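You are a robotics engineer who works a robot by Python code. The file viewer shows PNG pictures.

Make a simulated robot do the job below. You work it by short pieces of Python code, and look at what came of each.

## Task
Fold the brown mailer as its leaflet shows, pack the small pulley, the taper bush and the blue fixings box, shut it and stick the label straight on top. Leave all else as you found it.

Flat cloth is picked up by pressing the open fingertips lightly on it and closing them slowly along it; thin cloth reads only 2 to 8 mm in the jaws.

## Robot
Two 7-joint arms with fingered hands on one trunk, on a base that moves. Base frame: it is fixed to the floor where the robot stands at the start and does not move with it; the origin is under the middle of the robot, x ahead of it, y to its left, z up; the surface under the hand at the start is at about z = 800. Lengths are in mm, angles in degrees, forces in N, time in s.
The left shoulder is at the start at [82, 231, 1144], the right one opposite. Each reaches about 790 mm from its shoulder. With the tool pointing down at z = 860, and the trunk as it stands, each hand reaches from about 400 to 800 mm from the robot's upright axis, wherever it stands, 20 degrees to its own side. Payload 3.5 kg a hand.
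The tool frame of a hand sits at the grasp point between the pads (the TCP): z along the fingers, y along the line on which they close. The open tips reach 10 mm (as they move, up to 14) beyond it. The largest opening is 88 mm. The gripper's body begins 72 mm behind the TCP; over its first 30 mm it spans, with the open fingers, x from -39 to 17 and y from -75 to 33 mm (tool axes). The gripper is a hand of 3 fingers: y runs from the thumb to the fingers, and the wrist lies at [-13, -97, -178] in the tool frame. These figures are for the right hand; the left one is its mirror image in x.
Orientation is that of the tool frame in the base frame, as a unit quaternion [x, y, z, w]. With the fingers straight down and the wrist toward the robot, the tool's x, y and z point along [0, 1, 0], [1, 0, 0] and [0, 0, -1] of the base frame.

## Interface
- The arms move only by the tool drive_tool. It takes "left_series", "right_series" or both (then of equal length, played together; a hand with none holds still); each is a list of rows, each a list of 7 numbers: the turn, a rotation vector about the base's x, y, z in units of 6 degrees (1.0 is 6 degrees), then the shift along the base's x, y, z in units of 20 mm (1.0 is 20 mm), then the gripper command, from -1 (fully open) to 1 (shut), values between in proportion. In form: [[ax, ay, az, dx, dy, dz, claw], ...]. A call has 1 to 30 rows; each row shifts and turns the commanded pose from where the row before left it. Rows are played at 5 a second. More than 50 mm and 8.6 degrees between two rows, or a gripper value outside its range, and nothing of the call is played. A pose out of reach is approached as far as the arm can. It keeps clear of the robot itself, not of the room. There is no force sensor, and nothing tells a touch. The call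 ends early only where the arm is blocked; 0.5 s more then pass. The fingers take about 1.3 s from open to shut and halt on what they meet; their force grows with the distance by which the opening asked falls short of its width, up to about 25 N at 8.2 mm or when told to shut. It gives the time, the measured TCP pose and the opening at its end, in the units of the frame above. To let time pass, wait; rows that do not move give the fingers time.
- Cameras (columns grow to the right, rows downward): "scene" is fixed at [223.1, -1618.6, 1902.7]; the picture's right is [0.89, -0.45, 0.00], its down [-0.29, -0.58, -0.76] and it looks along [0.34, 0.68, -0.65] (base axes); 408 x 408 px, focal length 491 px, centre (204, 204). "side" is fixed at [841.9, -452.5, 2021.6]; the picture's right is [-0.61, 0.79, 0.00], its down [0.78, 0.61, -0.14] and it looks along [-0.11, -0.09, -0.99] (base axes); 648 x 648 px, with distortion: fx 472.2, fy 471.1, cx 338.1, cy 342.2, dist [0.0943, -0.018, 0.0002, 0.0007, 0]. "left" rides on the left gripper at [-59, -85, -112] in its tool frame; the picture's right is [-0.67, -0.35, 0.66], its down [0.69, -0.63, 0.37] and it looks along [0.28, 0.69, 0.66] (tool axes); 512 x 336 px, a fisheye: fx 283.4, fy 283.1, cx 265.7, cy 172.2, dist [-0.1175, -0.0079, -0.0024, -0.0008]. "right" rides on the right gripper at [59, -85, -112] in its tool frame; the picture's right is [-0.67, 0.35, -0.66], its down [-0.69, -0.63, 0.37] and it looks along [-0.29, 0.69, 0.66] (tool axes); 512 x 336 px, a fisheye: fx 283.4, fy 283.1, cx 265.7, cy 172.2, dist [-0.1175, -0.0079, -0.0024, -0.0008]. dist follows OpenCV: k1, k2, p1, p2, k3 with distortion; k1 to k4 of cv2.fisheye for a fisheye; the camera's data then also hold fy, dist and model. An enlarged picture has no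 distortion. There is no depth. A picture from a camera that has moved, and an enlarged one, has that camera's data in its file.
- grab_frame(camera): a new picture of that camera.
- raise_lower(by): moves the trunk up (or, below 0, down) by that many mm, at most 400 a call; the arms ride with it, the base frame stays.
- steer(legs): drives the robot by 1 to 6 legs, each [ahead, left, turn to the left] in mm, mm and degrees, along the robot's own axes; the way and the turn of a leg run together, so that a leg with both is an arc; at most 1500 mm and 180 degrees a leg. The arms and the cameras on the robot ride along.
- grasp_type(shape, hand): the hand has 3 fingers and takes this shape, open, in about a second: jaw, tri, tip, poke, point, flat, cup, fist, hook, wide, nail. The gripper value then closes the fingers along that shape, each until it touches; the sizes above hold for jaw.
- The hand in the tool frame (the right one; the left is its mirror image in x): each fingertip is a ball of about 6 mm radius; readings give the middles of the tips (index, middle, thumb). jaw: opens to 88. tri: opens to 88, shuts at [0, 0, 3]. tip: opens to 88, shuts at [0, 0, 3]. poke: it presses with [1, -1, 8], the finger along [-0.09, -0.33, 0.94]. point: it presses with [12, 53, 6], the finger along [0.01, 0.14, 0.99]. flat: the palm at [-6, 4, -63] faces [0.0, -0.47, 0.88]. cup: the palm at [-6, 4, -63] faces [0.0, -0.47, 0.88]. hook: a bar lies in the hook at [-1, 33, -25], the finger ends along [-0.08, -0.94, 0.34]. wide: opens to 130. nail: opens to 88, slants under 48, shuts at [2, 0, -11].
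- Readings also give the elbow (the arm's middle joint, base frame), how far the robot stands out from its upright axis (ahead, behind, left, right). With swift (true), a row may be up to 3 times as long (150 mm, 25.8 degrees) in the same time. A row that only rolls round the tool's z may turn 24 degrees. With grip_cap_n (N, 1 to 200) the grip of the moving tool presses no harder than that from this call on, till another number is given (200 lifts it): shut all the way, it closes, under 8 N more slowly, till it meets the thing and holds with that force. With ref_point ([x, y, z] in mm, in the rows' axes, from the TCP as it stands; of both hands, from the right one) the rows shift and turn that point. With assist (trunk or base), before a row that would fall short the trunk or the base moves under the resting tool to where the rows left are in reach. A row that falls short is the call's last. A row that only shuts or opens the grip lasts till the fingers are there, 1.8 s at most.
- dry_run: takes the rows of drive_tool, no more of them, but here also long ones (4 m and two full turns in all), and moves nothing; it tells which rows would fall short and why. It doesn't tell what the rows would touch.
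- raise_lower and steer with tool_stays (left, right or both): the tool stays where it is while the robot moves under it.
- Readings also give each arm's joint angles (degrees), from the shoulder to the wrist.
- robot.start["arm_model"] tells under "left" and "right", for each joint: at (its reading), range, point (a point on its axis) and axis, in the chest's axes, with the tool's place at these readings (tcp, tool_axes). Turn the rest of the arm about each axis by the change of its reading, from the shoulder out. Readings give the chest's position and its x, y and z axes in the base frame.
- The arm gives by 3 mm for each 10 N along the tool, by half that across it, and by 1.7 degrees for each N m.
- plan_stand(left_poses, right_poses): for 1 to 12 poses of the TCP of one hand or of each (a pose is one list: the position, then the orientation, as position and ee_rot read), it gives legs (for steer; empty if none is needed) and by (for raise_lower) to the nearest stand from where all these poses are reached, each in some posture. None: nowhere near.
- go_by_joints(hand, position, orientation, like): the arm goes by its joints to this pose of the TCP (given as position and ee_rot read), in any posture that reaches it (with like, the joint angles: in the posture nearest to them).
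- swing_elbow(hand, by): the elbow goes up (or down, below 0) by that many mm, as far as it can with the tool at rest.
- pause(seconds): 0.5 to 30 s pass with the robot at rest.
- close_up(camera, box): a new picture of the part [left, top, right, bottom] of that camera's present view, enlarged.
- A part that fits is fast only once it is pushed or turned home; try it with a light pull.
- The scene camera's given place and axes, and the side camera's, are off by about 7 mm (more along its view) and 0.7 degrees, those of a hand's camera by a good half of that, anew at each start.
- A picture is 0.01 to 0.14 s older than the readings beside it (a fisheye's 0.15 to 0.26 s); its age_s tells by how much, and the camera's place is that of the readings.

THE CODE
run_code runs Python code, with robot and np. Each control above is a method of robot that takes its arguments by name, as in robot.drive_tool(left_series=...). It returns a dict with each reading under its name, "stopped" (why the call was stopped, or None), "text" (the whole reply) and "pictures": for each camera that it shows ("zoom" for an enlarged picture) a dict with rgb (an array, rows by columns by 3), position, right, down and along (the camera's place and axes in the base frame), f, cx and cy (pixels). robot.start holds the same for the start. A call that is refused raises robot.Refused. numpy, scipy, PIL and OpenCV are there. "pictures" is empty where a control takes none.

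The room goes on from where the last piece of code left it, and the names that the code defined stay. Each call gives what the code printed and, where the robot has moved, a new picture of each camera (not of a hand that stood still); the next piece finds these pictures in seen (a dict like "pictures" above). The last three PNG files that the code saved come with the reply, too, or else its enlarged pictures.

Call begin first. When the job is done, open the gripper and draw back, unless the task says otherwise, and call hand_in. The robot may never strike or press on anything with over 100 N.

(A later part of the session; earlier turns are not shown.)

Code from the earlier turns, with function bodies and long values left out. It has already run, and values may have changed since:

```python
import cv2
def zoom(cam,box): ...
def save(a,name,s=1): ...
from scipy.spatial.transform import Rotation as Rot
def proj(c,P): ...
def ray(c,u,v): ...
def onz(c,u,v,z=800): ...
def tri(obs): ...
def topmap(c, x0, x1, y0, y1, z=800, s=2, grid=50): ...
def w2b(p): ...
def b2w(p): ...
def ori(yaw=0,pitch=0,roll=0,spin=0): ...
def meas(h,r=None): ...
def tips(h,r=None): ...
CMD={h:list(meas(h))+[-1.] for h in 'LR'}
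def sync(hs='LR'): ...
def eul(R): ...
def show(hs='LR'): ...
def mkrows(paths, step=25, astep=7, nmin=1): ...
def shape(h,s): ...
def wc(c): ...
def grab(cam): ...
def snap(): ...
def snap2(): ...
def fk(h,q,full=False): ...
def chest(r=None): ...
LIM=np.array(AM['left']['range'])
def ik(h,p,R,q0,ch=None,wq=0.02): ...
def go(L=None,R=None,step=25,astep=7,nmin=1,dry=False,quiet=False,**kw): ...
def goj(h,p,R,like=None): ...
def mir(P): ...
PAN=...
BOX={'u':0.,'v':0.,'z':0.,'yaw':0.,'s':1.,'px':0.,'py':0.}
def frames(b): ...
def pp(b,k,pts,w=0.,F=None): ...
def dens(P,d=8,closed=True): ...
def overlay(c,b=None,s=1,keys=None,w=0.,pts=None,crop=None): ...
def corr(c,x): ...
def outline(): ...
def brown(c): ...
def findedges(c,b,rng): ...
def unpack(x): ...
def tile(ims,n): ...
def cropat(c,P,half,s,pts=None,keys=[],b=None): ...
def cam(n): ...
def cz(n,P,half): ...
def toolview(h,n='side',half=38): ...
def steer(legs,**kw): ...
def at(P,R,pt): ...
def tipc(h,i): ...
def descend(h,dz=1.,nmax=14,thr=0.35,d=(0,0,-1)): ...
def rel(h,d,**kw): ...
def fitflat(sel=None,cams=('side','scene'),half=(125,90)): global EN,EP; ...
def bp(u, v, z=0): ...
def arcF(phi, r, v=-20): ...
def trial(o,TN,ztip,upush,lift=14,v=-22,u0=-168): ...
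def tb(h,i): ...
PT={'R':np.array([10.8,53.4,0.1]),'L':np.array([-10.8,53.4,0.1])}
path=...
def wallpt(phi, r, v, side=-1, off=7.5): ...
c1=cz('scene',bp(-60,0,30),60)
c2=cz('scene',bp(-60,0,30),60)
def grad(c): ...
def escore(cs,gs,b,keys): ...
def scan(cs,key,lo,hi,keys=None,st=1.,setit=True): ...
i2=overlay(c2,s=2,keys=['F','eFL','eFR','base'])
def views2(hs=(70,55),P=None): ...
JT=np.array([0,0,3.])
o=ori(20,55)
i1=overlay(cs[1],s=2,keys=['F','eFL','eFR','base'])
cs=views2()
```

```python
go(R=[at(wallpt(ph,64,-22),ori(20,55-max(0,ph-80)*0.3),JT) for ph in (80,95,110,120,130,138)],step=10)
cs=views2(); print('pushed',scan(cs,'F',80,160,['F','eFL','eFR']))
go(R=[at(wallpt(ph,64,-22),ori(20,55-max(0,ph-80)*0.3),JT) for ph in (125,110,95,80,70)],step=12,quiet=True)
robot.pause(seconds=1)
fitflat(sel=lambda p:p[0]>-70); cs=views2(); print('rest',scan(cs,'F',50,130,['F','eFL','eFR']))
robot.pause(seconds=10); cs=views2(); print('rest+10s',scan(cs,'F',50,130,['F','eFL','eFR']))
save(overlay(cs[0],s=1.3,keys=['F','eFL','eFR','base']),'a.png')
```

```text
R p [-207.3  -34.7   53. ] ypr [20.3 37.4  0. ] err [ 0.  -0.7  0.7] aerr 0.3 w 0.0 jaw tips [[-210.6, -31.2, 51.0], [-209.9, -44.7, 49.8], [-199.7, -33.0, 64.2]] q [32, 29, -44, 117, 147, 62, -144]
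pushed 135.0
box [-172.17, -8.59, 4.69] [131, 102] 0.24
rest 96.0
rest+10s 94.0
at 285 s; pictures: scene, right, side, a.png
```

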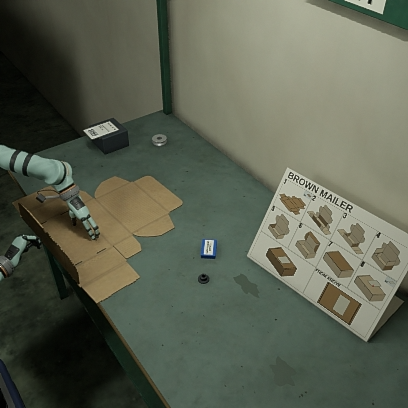

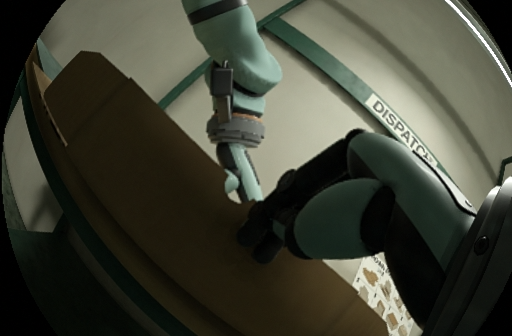

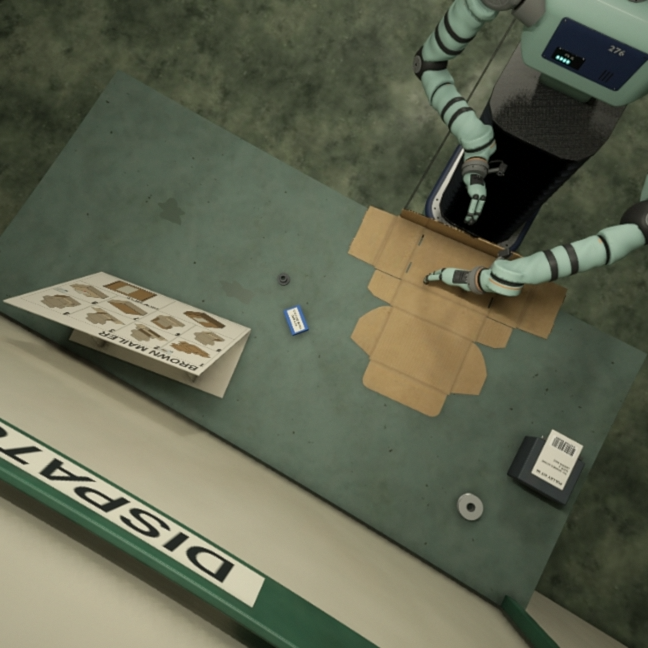

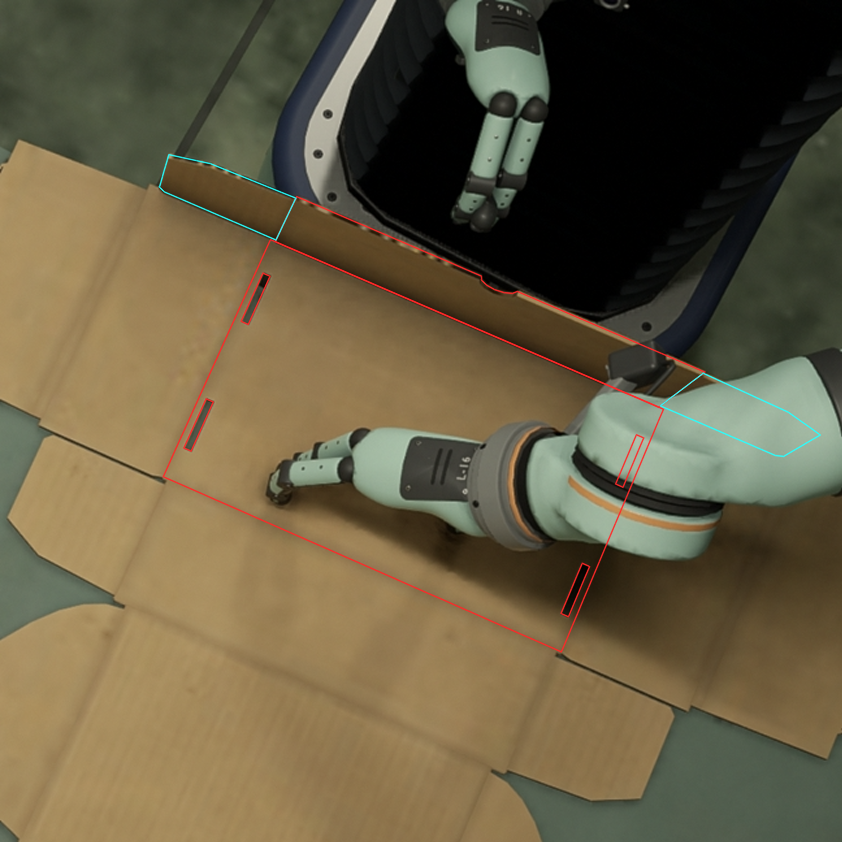

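```python
def oax(z,y):
    z=np.array(z,float); z/=np.linalg.norm(z); y=np.array(y,float); y-=z*(y@z); y/=np.linalg.norm(y)
    return Rot.from_matrix(np.array([np.cross(y,z),y,z]).T)
rel('L',[0,0,15],quiet=True)
go(L=[(bp(30,20,130),None),([-230,200,170],ori(-40))],R=[([-320,-120,90],ori(30,50)),([-300,-330,170],ori(30,30))],quiet=True)
goj('R',[-220,-330,200],ori(30,0),like=[60,70,-50,110,80,-70,50])
CH0=(np.array([chest()[0][0]+728.2,chest()[0][1]-2.6,chest()[0][2]]),chest()[1])
def chest_at(u,v,hd,dz=0):
    Rz=Rot.from_euler('z',hd,degrees=True).as_matrix(); return (np.array([u,v,dz])+Rz@CH0[0],Rz@CH0[1])
def ikbest(h,p,R,ch=None,n=14,seed=0):
    rg=np.random.default_rng(seed); out=[]
    for i in range(n):
        q0=np.array([rg.uniform(0,110),rg.uniform(20,90),rg.uniform(-90,0),rg.uniform(40,120),rg.uniform(-150,150),rg.uniform(-120,120),rg.uniform(-160,160)])
        q,e=ik(h,p,R,q0,ch)
        if e<1: out.append((min((q-LIM[:,0]).min(),(LIM[:,1]-q).min()),q))
    out.sort(key=lambda a:-a[0]); return [(round(m),q.round().astype(int).tolist()) for m,q in out[:4]]
PU=oax([0,np.cos(.17),np.sin(.17)],[0,0,-1])
def Ry(a): return Rot.from_euler('y',a,degrees=True)
for ch in (chest_at(-650,-60,25),chest_at(-620,-90,25)):
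  for ph in (0,45,90):
    a=np.radians(ph); P=[-188+78+108*np.cos(a),-100,20+108*np.sin(a)]
    print(ph,ikbest('R',*at(P,Ry(-ph)*PU,[-2,50,3]),ch))
  print('L',ikbest('L',[-275,30,45],ori(0,20),ch))
```

```text
R p [-220.9 -329.9  200.8] ypr [30.  -0.2 -0.1] err [-0.9  0.1  0.8] aerr 0.2 w 0.0 jaw tips [[-228.0, -328.8, 202.1], [-222.8, -340.8, 203.2], [-206.8, -323.0, 206.7]] q [50, 90, -28, 110, 114, -72, 24]
0 [(71, [30, 57, -14, 73, -83, 77, -100]), (67, [35, 66, -32, 74, -61, 66, -105]), (63, [41, 71, -45, 74, -48, 62, -109]), (62, [41, 71, -46, 74, -47, 61, -110])]
45 [(37, [9, 70, -9, 107, -66, 32, -117]), (37, [9, 72, -11, 107, -60, 29, -120]), (37, [13, 79, -20, 107, -41, 24, -131]), (37, [19, 19, 31, 107, 105, -98, 111])]
90 [(22, [-7, 74, -15, 122, -126, -21, -74]), (22, [1, 84, -29, 122, -104, -33, -87]), (21, [17, 92, -51, 123, -91, -44, -89]), (20, [28, 94, -64, 124, 67, 49, 65])]
L [(19, [26, 4, -54, 125, 11, -101, 66]), (19, [46, 16, -66, 125, 26, -110, 95]), (18, [56, 20, -73, 126, 32, -112, 108]), (18, [88, 23, -97, 126, 46, -110, 142])]
0 [(60, [27, 56, -14, 84, -84, 69, -92]), (60, [32, 67, -32, 84, -61, 57, -96]), (60, [39, 72, -46, 84, -46, 51, -103]), (60, [40, 73, -48, 84, -44, 51, -104])]
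45 [(30, [7, 59, -3, 114, -92, 38, -99]), (29, [10, 73, -15, 115, -70, 21, -104]), (29, [12, 78, -21, 115, -58, 16, -112]), (29, [15, 18, 25, 115, -135, 91, -121])]
90 [(16, [-8, 66, -14, 128, -122, -11, -90]), (16, [-2, 76, -24, 128, -98, -23, -105]), (15, [8, 85, -40, 129, -86, -35, -106]), (15, [10, 86, -42, 129, -85, -36, -106])]
L [(11, [23, 11, -53, 133, 14, -102, 67]), (11, [23, 11, -54, 133, 14, -102, 67]), (10, [51, 27, -73, 134, 30, -113, 107]), (10, [84, 30, -98, 134, 43, -114, 142])]
at 295 s; pictures: scene, right, left, side
```

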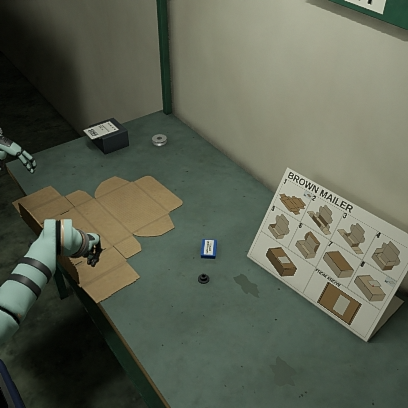

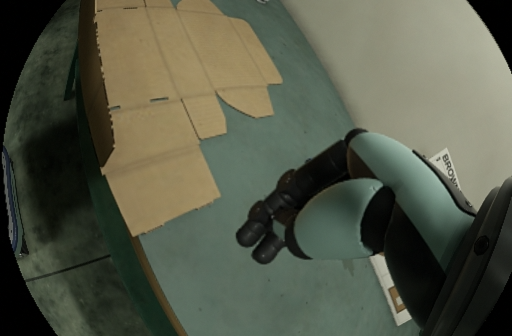

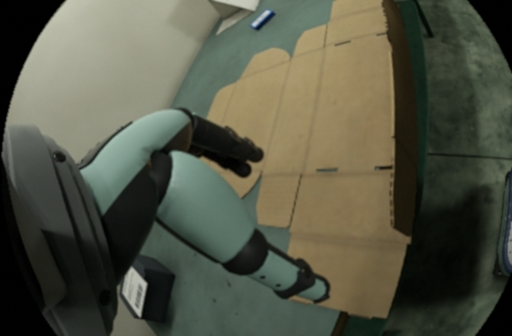

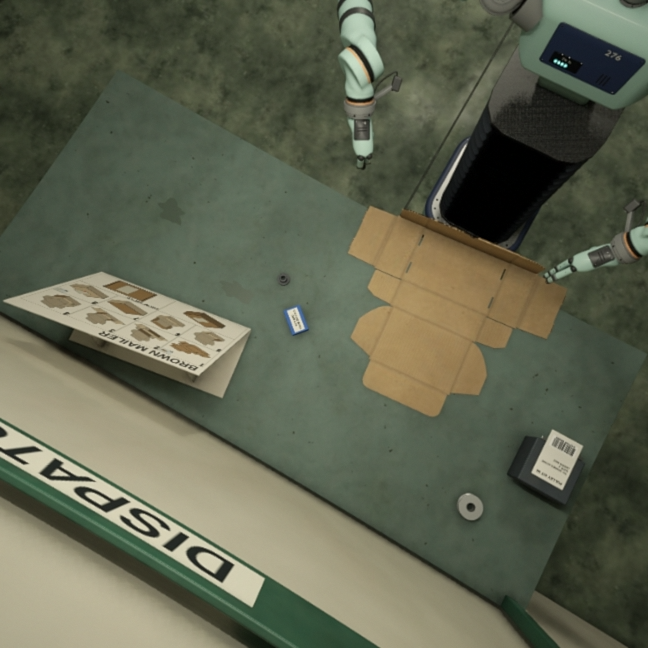

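```python
shape('R','jaw')
steer([[66,-62,0],[0,0,25]])
go(R=([-80,-380,200],ori(50)),quiet=True)
fitflat(sel=lambda p:p[0]>-70); cs=views2(); print('F',scan(cs,'F',70,110,['F','eFL','eFR'],st=.5))
shape('L','jaw')
wp=pp(BOX,'F',[(-78-60,32)])[0]; print(wp)
o=ori(BOX['yaw'],15)
go(L=[(wp+[0,0,90],o,0.0)]); go(L=[(wp,o)],step=12)
save(overlay(cz('scene',wp,45),s=2,keys=['F'],pts=tips('L')),'a.png')
```

```text
robot at [-663.8  -58.1] 24.799999999999997 None []
box [-172.34, -8.6, 4.67] [131, 112] 0.24
F 94.0
[-248.6   17.3   61.4]
L p [-248.6   14.3  149.1] ypr [ 4.4 14.9  0.3] err [ 0.1 -3.  -2.3] aerr 0.3 w 43.1 jaw tips [[-221.3, 11.3, 152.7], [-221.5, 26.8, 153.4], [-274.5, 12.7, 139.6]] q [109, 24, -88, 121, 72, -103, 140]
L p [-249.6   15.7   60.7] ypr [ 4.4 15.   0.2] err [-0.9 -1.6 -0.7] aerr 0.3 w 43.4 jaw tips [[-220.7, 13.0, 64.8], [-222.5, 28.1, 65.0], [-275.4, 13.4, 50.0]] q [99, 19, -97, 116, 58, -102, 143]
at 317 s; pictures: scene, right, left, side, a.png
```

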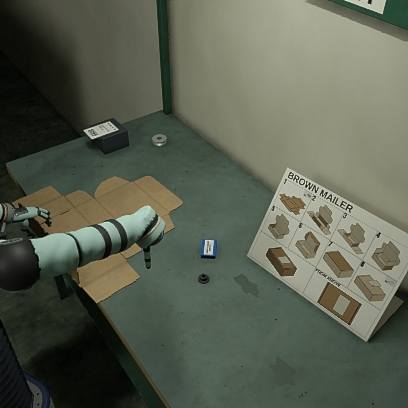

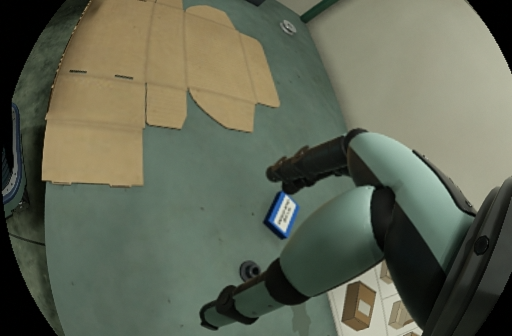

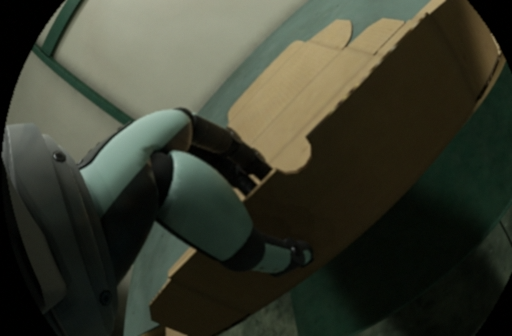

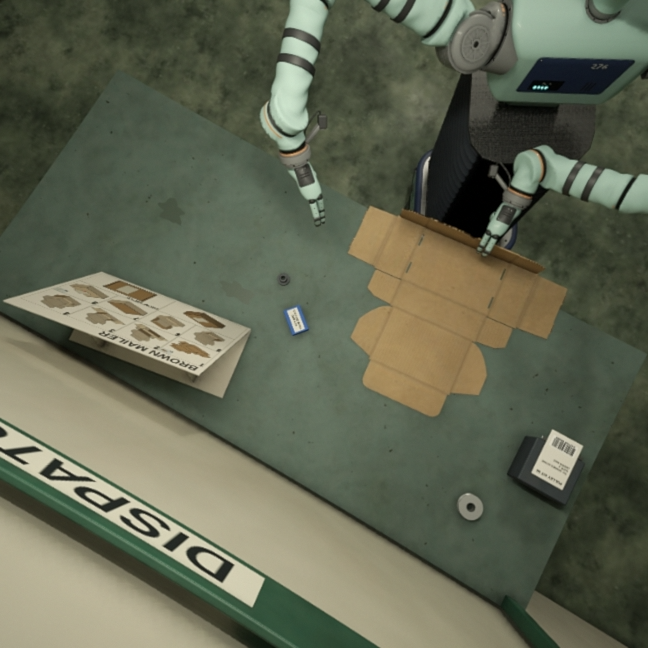

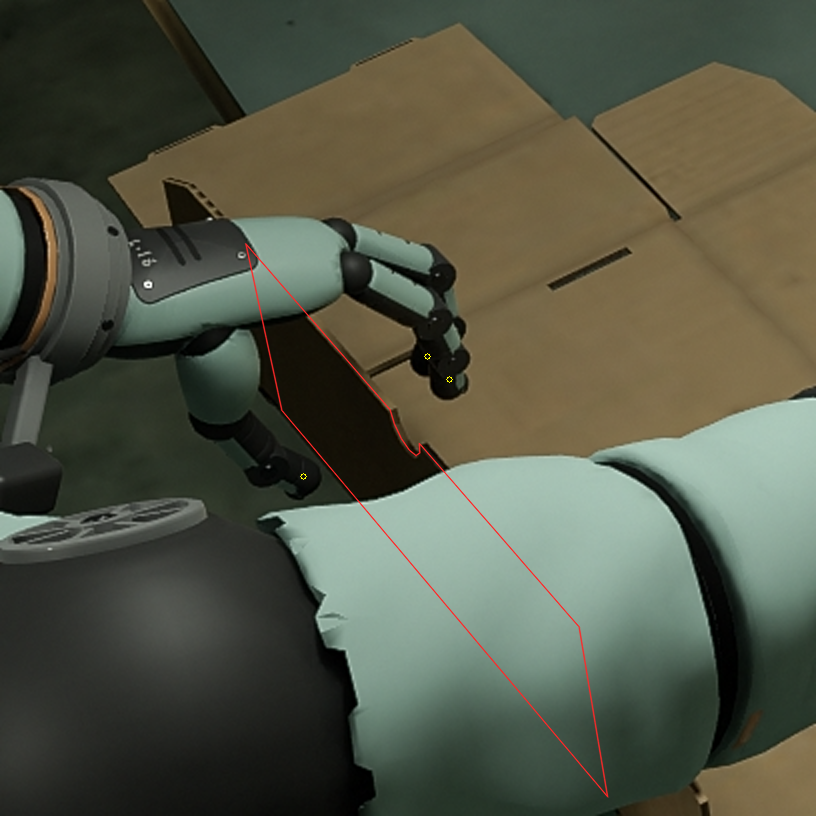

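```python
FP=np.array([-2,50,3.])
go(R=[at([-30,-300,230],Ry(-90)*PU,FP),at([0,-290,200],Ry(-45)*PU,FP),at([0,-260,120],PU,FP)])
rel('L',[0,3,-3],quiet=True)
go(L=(None,None,1),grip_cap_n=15)
fitflat(sel=lambda p:p[0]>-70)
def carry(h,b_old,b_new,pose=None):
    p,R=pose or CMD[h][:2]; M=frames(b_new)['base']@np.linalg.inv(frames(b_old)['base'])
    return (M[:3,:3]@p+M[:3,3],Rot.from_matrix(M[:3,:3])*R)
tgt=dict(BOX,u=-190,v=-5,yaw=0)
go(L=carry('L',BOX,tgt),step=4,astep=1)
BOX.update(tgt); cs=fitflat(sel=lambda p:p[0]>-70)
```

```text
NOTE ['right hand out of reach, approached as far as the arm can: row 11 (row 11: joint 1, 2, 3, 5 at its end (1 is at the shoulder); short by 4.0 mm and 4.0 degrees)']
STOPPED None
R p [ -78.9 -330.4  225.4] ypr [19.6  6.5 65.9] err [-80.9 -59.   56.6] aerr 104.4 w 87.2 jaw tips [[-36.2, -310.5, 233.7], [-30.6, -314.4, 221.0], [-126.7, -346.8, 219.6]] q [167, 147, -146, 84, 163, -81, 17]
Traceback (most recent call last):
  File "code42", line 3, in <module>
    go(R=[at([-30,-300,230],Ry(-90)*PU,FP),at([0,-290,200],Ry(-45)*PU,FP),at([0,-260,120],PU,FP)])
    ~~^^^^^^^^^^^^^^^^^^^^^^^^^^^^^^^^^^^^^^^^^^^^^^^^^^^^^^^^^^^^^^^^^^^^^^^^^^^^^^^^^^^^^^^^^^^^
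  File "code12", line 26, in go
    print('STOPPED',r['stopped']); show(''.join(rows)); sync(''.join(rows)); raise RuntimeError('stopped')
                                                                             ^^^^^^^^^^^^^^^^^^^^^^^^^^^^^
RuntimeError: stopped
at 321 s; pictures: scene, right, side
```

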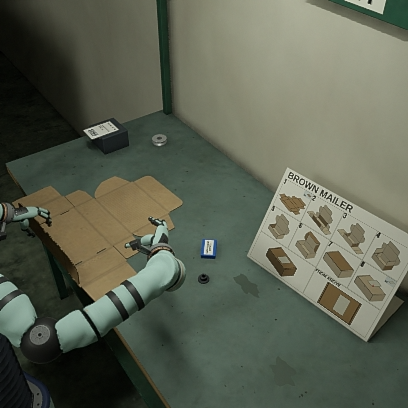

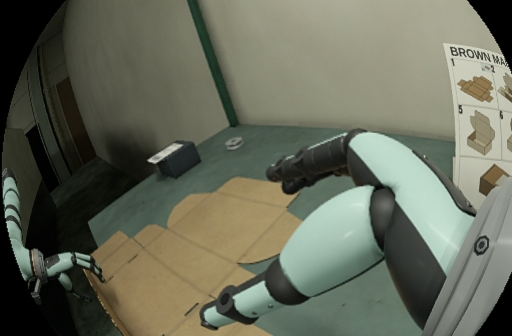

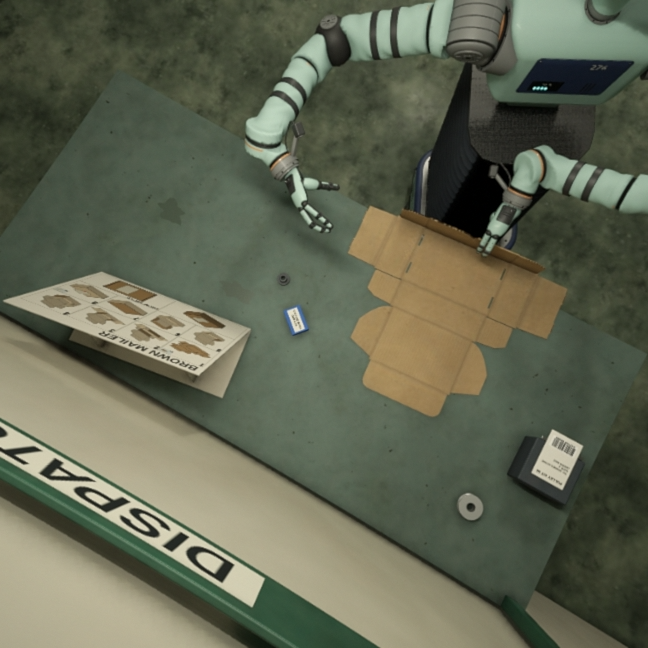

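```python
p,R=at([0,-290,210],PU,FP)
print(ikbest('R',p,R))
goj('R',p,R,like=[30,55,-15,85,-80,70,-100])
```

```text
[(50, [35, 89, -22, 57, -62, 108, -122]), (50, [31, 82, -4, 57, -80, 114, -119]), (47, [42, 93, -37, 57, -52, 105, -125]), (44, [50, 96, -51, 58, -46, 104, -128])]
R p [   2.7 -301.3  259.1] ypr [  90.5  -80.2 -179.7] err [0.7 0.1 0.3] aerr 0.2 w 87.2 jaw tips [[7.1, -290.3, 212.7], [-7.1, -289.6, 210.4], [3.0, -309.5, 309.3]] q [34, 91, -23, 58, -59, 106, -122]
at 326 s; pictures: scene, right, side
```

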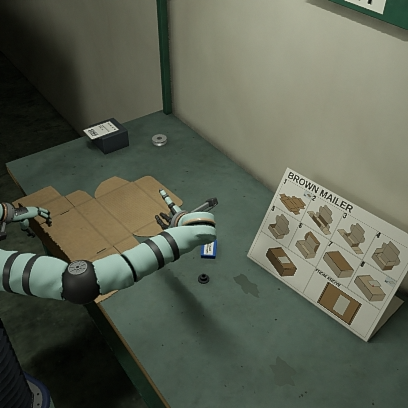

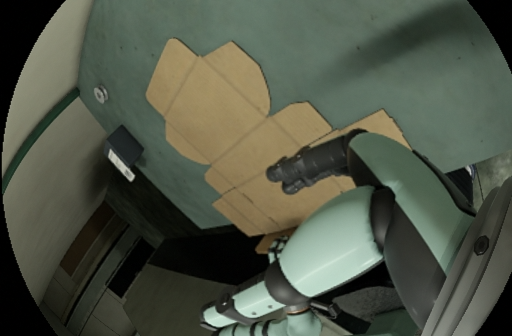

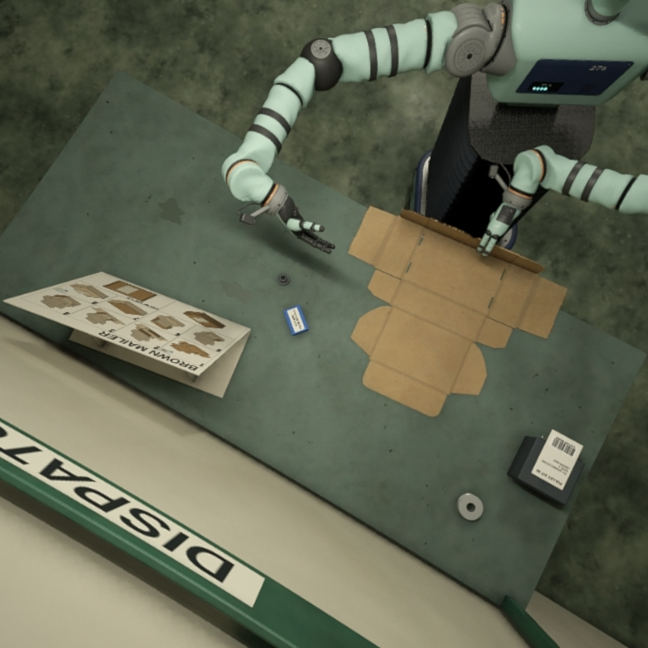

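```python
go(R=[at([-5,-230,110],PU,FP)])
rel('L',[0,3,-3],quiet=True)
go(L=(None,None,1),grip_cap_n=15)
fitflat(sel=lambda p:p[0]>-70)
def carry(h,b_old,b_new,pose=None):
    p,R=pose or CMD[h][:2]; M=frames(b_new)['base']@np.linalg.inv(frames(b_old)['base'])
    return (M[:3,:3]@p+M[:3,3],Rot.from_matrix(M[:3,:3])*R)
tgt=dict(BOX,u=-190,v=-5,yaw=0)
go(L=carry('L',BOX,tgt),step=4,astep=1)
BOX.update(tgt); cs=fitflat(sel=lambda p:p[0]>-70)
save(overlay(cs[0],s=1.3),'a.png')
```

```text
R p [  -1.9 -242.6  157.7] ypr [ 90.  -80.2 179.9] err [ 1.1 -1.2 -1.1] aerr 0.2 w 87.2 jaw tips [[2.6, -231.6, 111.3], [-11.6, -231.0, 109.0], [-1.7, -250.9, 207.9]] q [28, 82, -23, 68, -57, 88, -117]
L p [-248.1   19.5   57.2] ypr [ 4.5 15.   0.2] err [ 0.6 -0.8 -1.2] aerr 0.2 w 0.1 jaw tips [[-244.3, 13.9, 54.4], [-244.1, 29.0, 56.2], [-254.9, 19.0, 52.3]] q [99, 19, -97, 117, 58, -101, 143]
box [-169.24, -8.69, 4.3] [130, 92] 0.24
L p [-269.    29.1   58.1] ypr [ 0.2 14.9 -0.1] err [-2.  -0.7 -0.3] aerr 0.2 w 0.1 jaw tips [[-265.4, 26.0, 56.1], [-264.6, 38.1, 56.0], [-275.4, 29.2, 55.3]] q [98, 23, -98, 122, 54, -99, 142]
box [-188.56, -3.21, 0.63] [131, 86] 0.24
at 333 s; pictures: scene, right, left, side, a.png
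```

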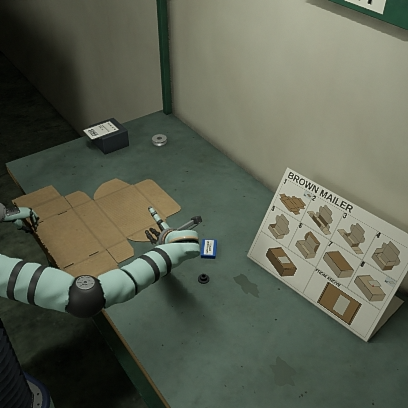

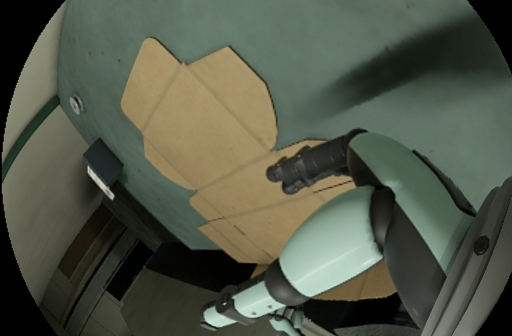

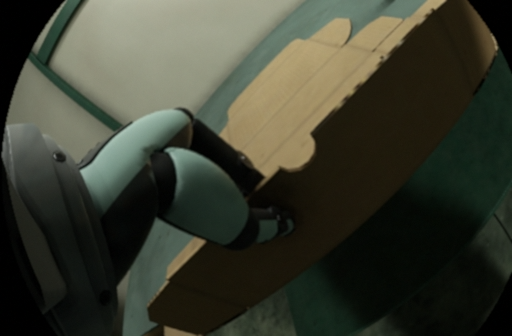

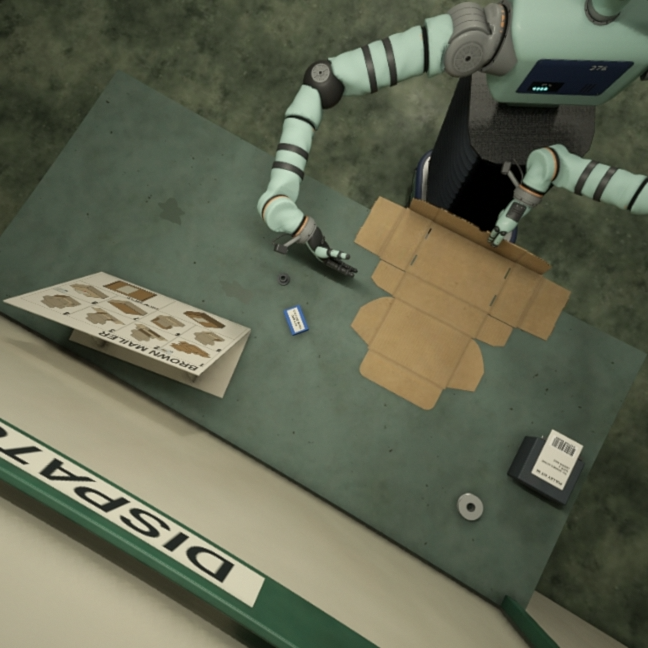

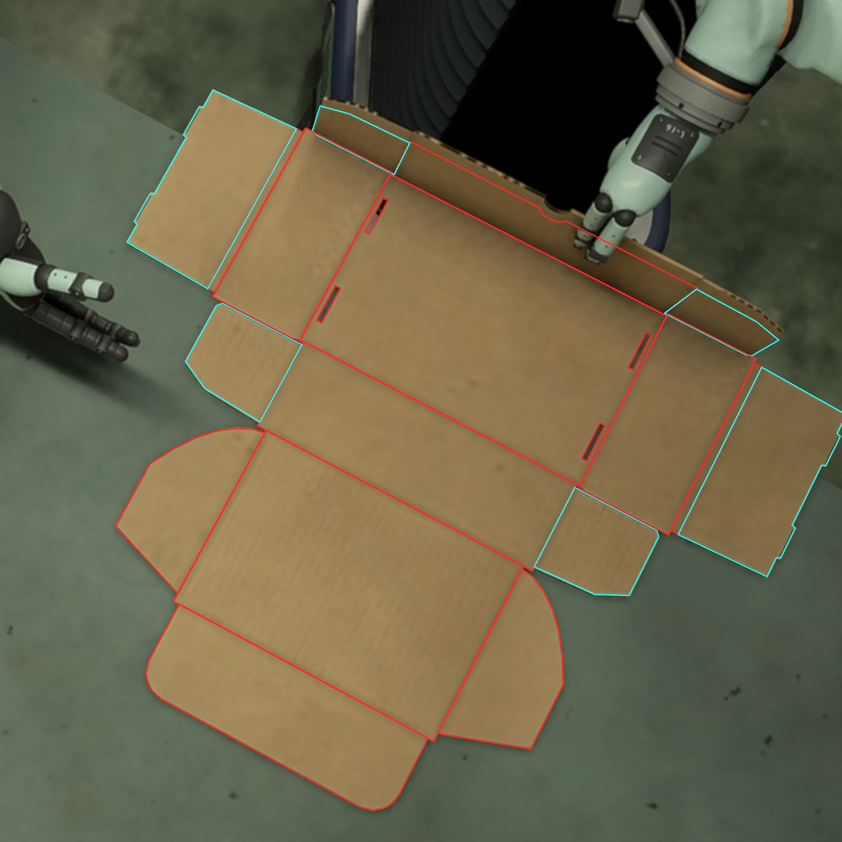

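```python
def rotabout(pose,c,Rr):
    c=np.asarray(c,float); return (c+Rr.apply(pose[0]-c),Rr*pose[1])
L0=(CMD['L'][0].copy(),CMD['L'][1]); B0=dict(BOX)
go(L=[rotabout(L0,[-212.5,0,0],Ry(-a)) for a in np.arange(2,14.1,2)])
robot.pause(seconds=0.6)
def tilted(th):
    c=np.array([-212.5,0,1.5]); p=c+Ry(-th).apply(np.array([B0['u'],B0['v'],1.5])-c); return dict(B0,u=p[0],z=p[2]-1.5,py=-th)
from scipy.optimize import minimize
def fitb(cs,params,keys,b0=None,scale=3.,it=300):
    b0=dict(b0 or BOX); gs=[grad(c) for c in cs]
    gs2=[tuple(cv2.GaussianBlur(g,(0,0),2.0)*2 for g in gg) for gg in gs]
    x=np.array([b0[k] for k in params],float)
    for G,sc in ((gs2,scale),(gs,scale/3)):
        s=minimize(lambda x:-escore(cs,G,dict(b0,**dict(zip(params,x))),keys),x,method='Nelder-Mead',options=dict(maxfev=it,initial_simplex=np.vstack([x,x+np.eye(len(x))*sc]),xatol=.1,fatol=1e-4)); x=s.x
    b0.update(zip(params,map(float,x))); print('fit',dict(zip(params,x.round(1).tolist())),round(-s.fun,3)); return b0
cs=[cz('scene',bp(120,0,30),75),cam('right')]
BOX.update(tilted(12))
print(scan(cs,'B',-25,5,['wL','wR','T','eBL']))
save(tile([overlay(cs[0],s=2),overlay(cs[1],s=1.6)],2),'a.png')
```

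```text
L p [-279.4   28.3   44. ] ypr [ 0.2 29.1  0.1] err [ 0.1 -1.6  0.5] aerr 0.2 w 0.1 jaw tips [[-275.5, 25.1, 43.0], [-274.7, 37.2, 43.1], [-284.9, 28.4, 39.7]] q [86, 21, -102, 124, 36, -116, 149]
-3.0
at 335 s; pictures: scene, left, side, a.png
```

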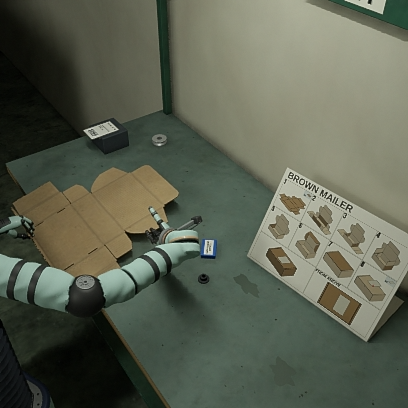

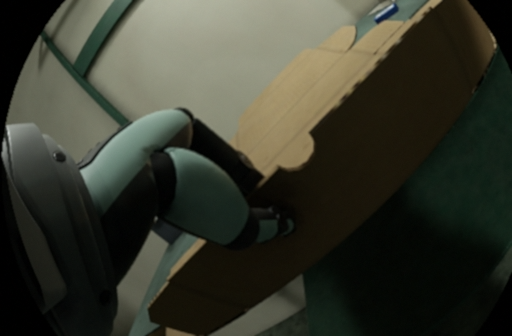

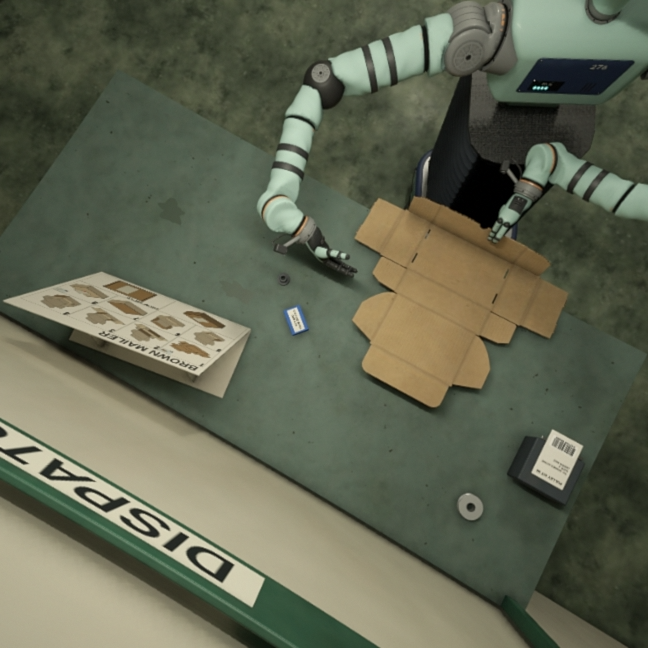

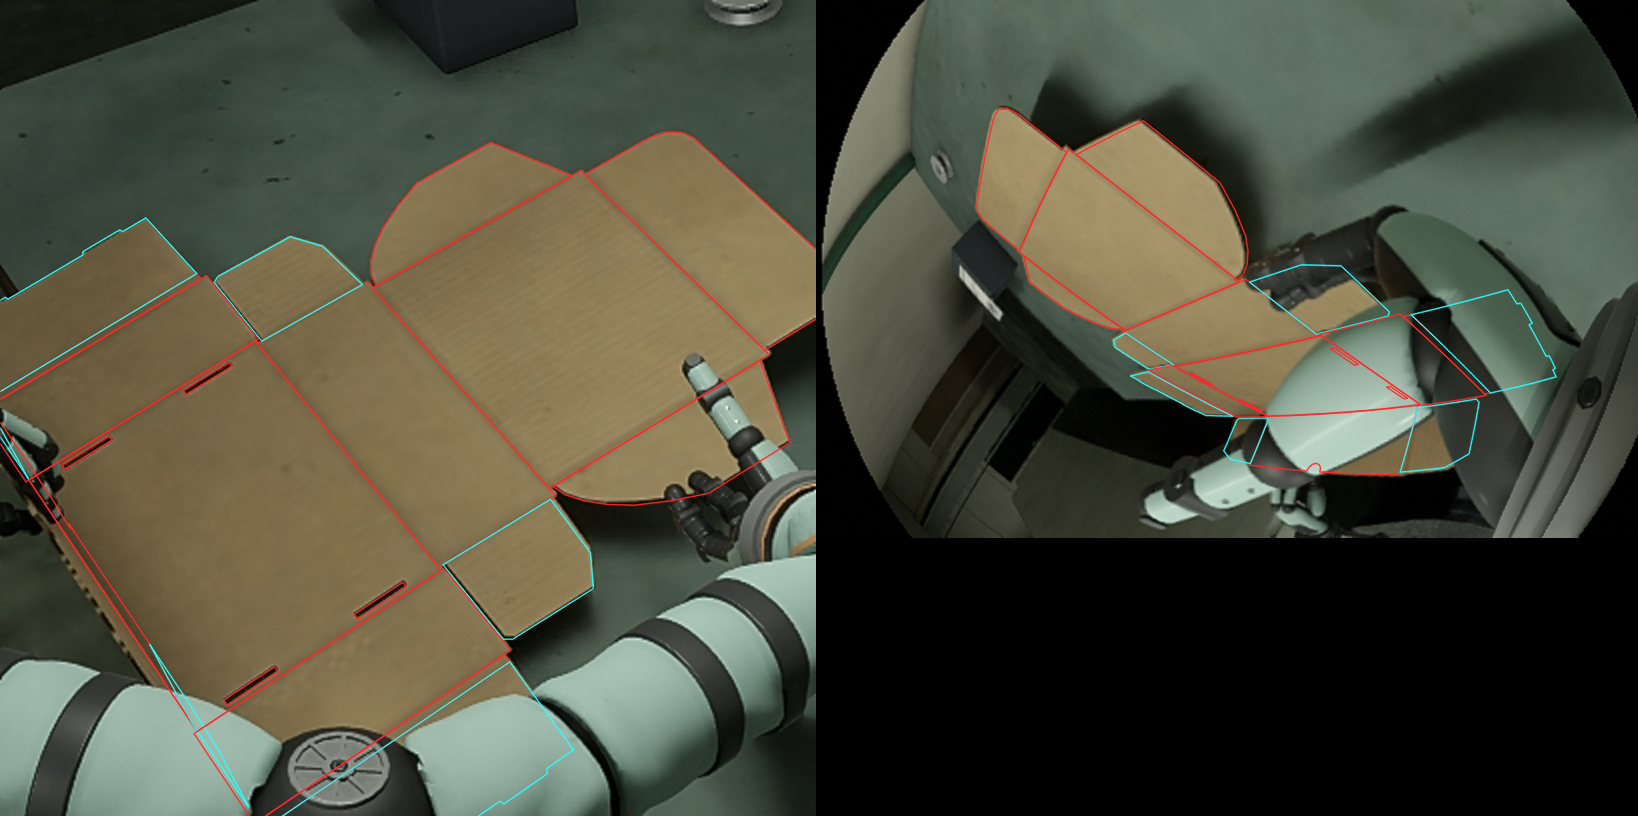

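```python
print(pp(BOX,'lid',[(188,-100)]),pp(BOX,'wR',[(204,-169)]))
go(R=[at([-2,-205,50],PU,FP),at([-2,-205,21],PU,FP)],step=12)
go(R=[at([-2,-100,21],PU,FP)],step=12)
i1=overlay(cz('scene',[-2,-110,30],40),s=1.5,keys=['wR','lid'])
go(L=[rotabout(L0,[-212.5,0,0],Ry(-a)) for a in (11,8,5,2,0)])
robot.pause(seconds=0.6)
BOX.update(B0); fitflat(sel=lambda p:-70<p[0]<78)
i2=overlay(cz('scene',[-60,-60,30],60),s=1.5)
save(tile([i1,i2],2),'a.png')
```

```text
[[  -2.8 -101.3   40. ]] [[  13.8 -170.2   42.5]]
R p [   0.1 -216.5   70.4] ypr [ 90.1 -80.2 179.8] err [ 0.1 -0.   0.6] aerr 0.3 w 87.2 jaw tips [[4.6, -205.4, 24.0], [-9.6, -204.8, 21.7], [0.3, -224.7, 120.6]] q [31, 70, -28, 60, -61, 85, -123]
R p [   0.1 -112.6   69.9] ypr [ 90.1 -80.2 179.8] err [ 0.1 -1.2  0.1] aerr 0.3 w 87.2 jaw tips [[4.5, -101.6, 23.5], [-9.7, -100.9, 21.2], [0.3, -120.8, 120.1]] q [36, 64, -30, 70, -64, 70, -106]
L p [-268.1   26.7   58.9] ypr [ 0.2 15.3  0.1] err [-1.1 -3.2  0.5] aerr 0.4 w 0.1 jaw tips [[-264.6, 23.5, 57.0], [-263.8, 35.6, 56.9], [-274.5, 26.8, 56.0]] q [94, 23, -95, 122, 53, -102, 138]
box [-193.36, -10.47, -0.38] [22, 9] 0.43
at 342 s; pictures: scene, right, left, side, a.png
```

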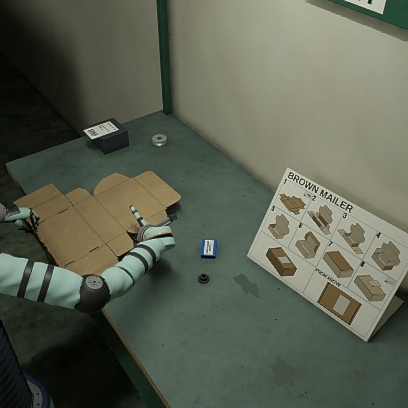

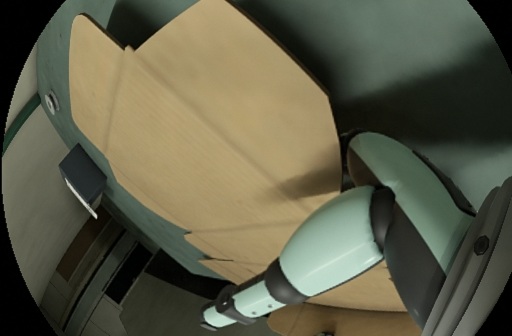

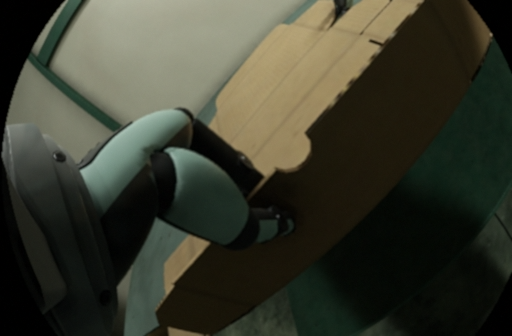

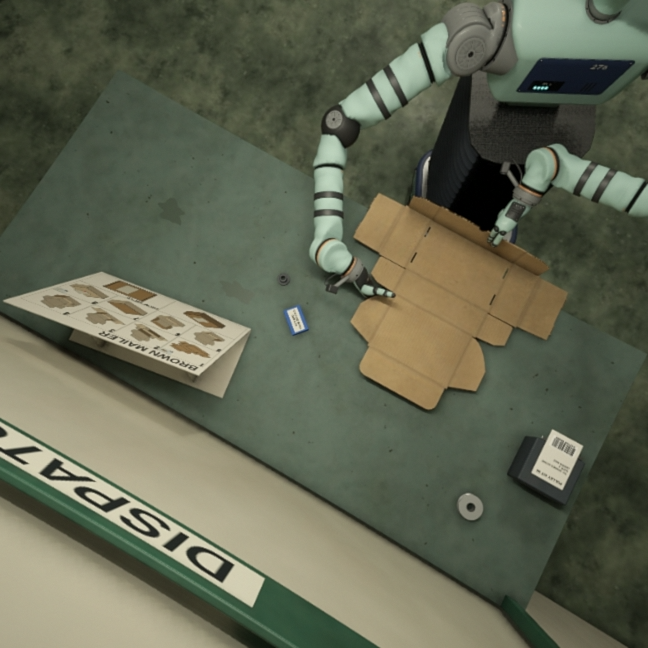

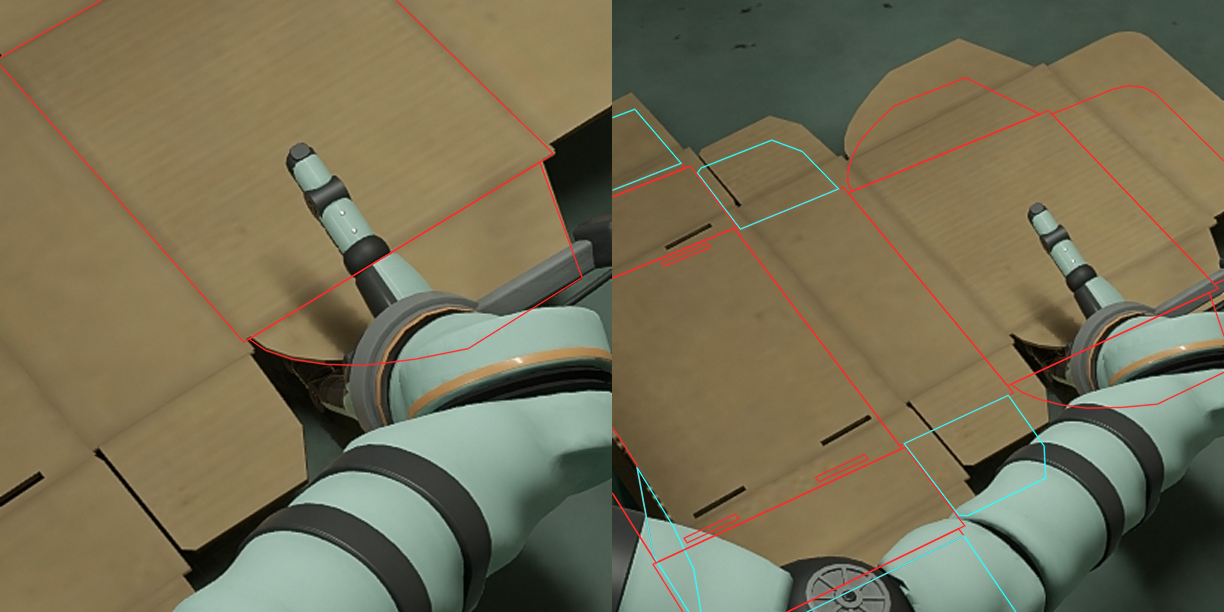

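```python
go(L=(CMD['L'][0]+[18,0,0],),R=(CMD['R'][0]+[18,0,0],),step=4,quiet=True)
BOX.update(B0); BOX['u']+=18
go(L=(None,None,0.0),quiet=True,grip_cap_n=200); rel('L',[0,0,70],quiet=True)
go(L=[(bp(-20,20,140),ori(-40,0),-1),(bp(35,5,90),ori(-75)),(bp(35,5,35),)],step=20,quiet=True)
go(L=[(bp(35,5,7.5),)],step=4)
robot.pause(seconds=0.6)
cs=[cz('side',bp(60,0,20),110),cz('scene',bp(60,0,20),85)]
BOX.update(fitb(cs,['u','v','yaw'],['base','SL','iL','SR','iR'],scale=3))
BOX['B']=12; BOX.update(fitb(cs,['B','lid'],['eBL','wL','wR','T']))
BOX.update(fitb(cs,['F'],['F','eFL','eFR']))
save(tile([overlay(cs[0],s=1.26),overlay(cs[1],s=2)],2),'a.png')
```

```text
L p [-135.1    1.8   10.6] ypr [-74.9   0.8   0.4] err [ 0.5 -0.3  3.1] aerr 0.9 w 84.6 jaw tips [[-127.0, -46.0, 9.6], [-113.0, -43.6, 8.8], [-148.6, 51.4, 9.1]] q [84, 6, -70, 49, 118, -65, -34]
fit {'u': -167.5, 'v': -2.8, 'yaw': 0.8} 0.407
fit {'B': 14.0, 'lid': 1.8} 0.419
fit {'F': 91.2} 0.504
at 352 s; pictures: scene, right, left, side, a.png
```

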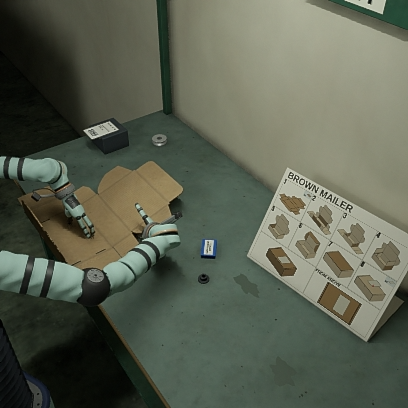

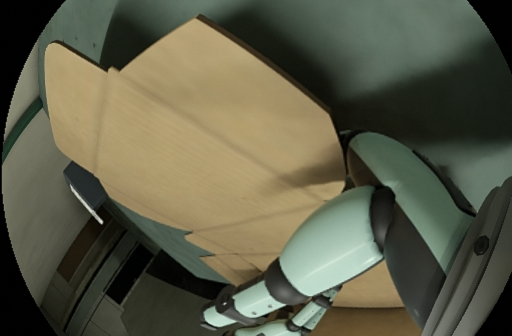

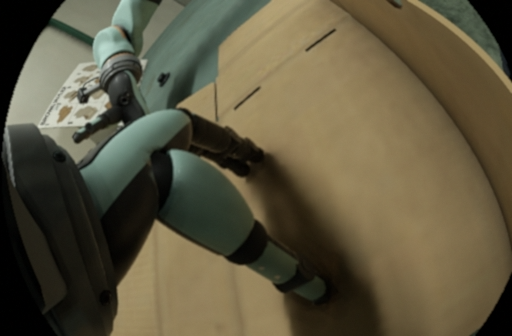

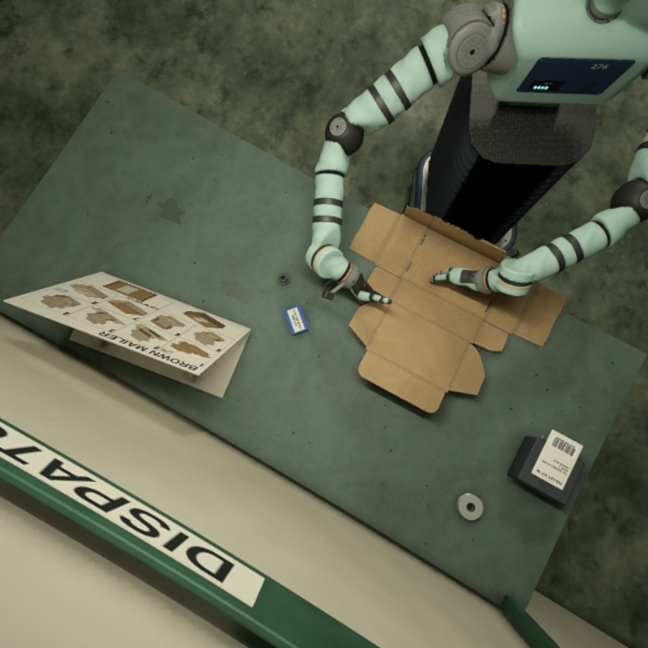

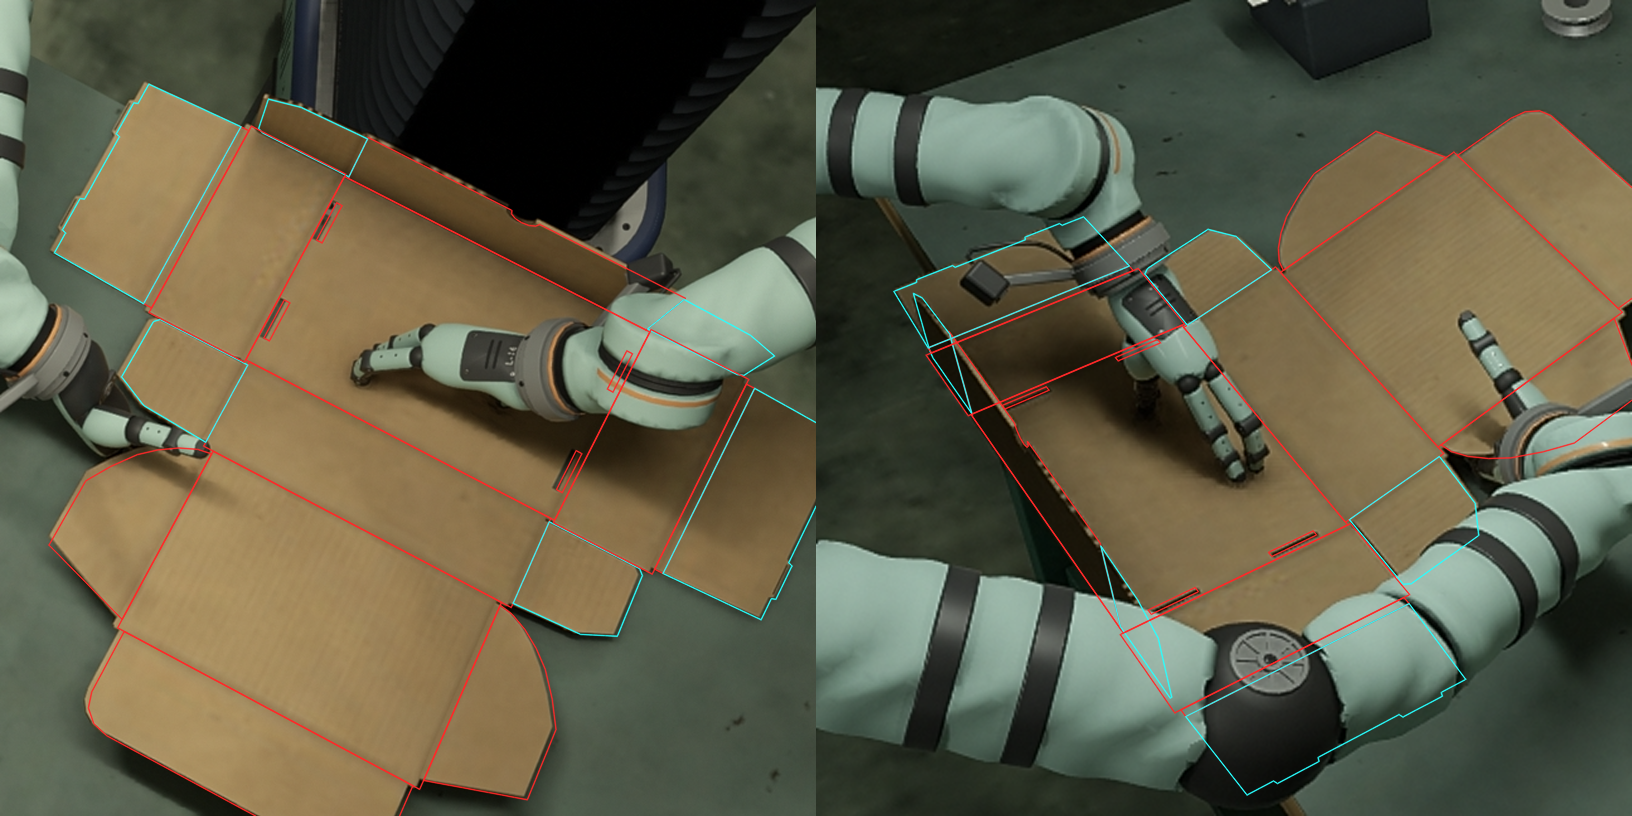

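```python
rel('L',[0,0,-1],quiet=True)
R0p=(CMD['R'][0]+[0,6,0],CMD['R'][1]); hc=bp(78,0,1.5)
ax=np.array([-np.sin(np.radians(BOX['yaw'])),np.cos(np.radians(BOX['yaw'])),0])
def Rb(a): return Rot.from_rotvec(-np.radians(a)*ax)
path=[rotabout(R0p,hc,Rb(a)) for a in np.arange(0,76,5)]
go(R=path,dry=True)
go(R=path,step=12)
robot.pause(seconds=0.6)
cs=[cz('side',bp(40,0,100),110),cz('scene',bp(60,0,120),85)]
BOX.update(B=88,lid=5); BOX.update(fitb(cs,['u','v','yaw'],['base','SL','iL','SR','iR'],scale=3))
BOX.update(fitb(cs,['B','lid'],['eBL','wL','wR','T']))
save(tile([overlay(cs[0],s=1.26),overlay(cs[1],s=2)],2),'a.png')
```

```text
16 ['every row is in reach']
R p [-125.9 -110.3  122.1] ypr [ 10.4 -14.4  93.9] err [ 0.5 -2.8  0.6] aerr 0.8 w 86.9 jaw tips [[-78.1, -99.7, 114.4], [-81.1, -98.8, 100.5], [-174.4, -118.7, 135.0]] q [-3, 51, 2, 114, -70, 28, -151]
fit {'u': -169.2, 'v': -1.4, 'yaw': 0.7} 0.469
fit {'B': 89.3, 'lid': 3.6} 0.486
at 357 s; pictures: scene, right, side, a.png
```

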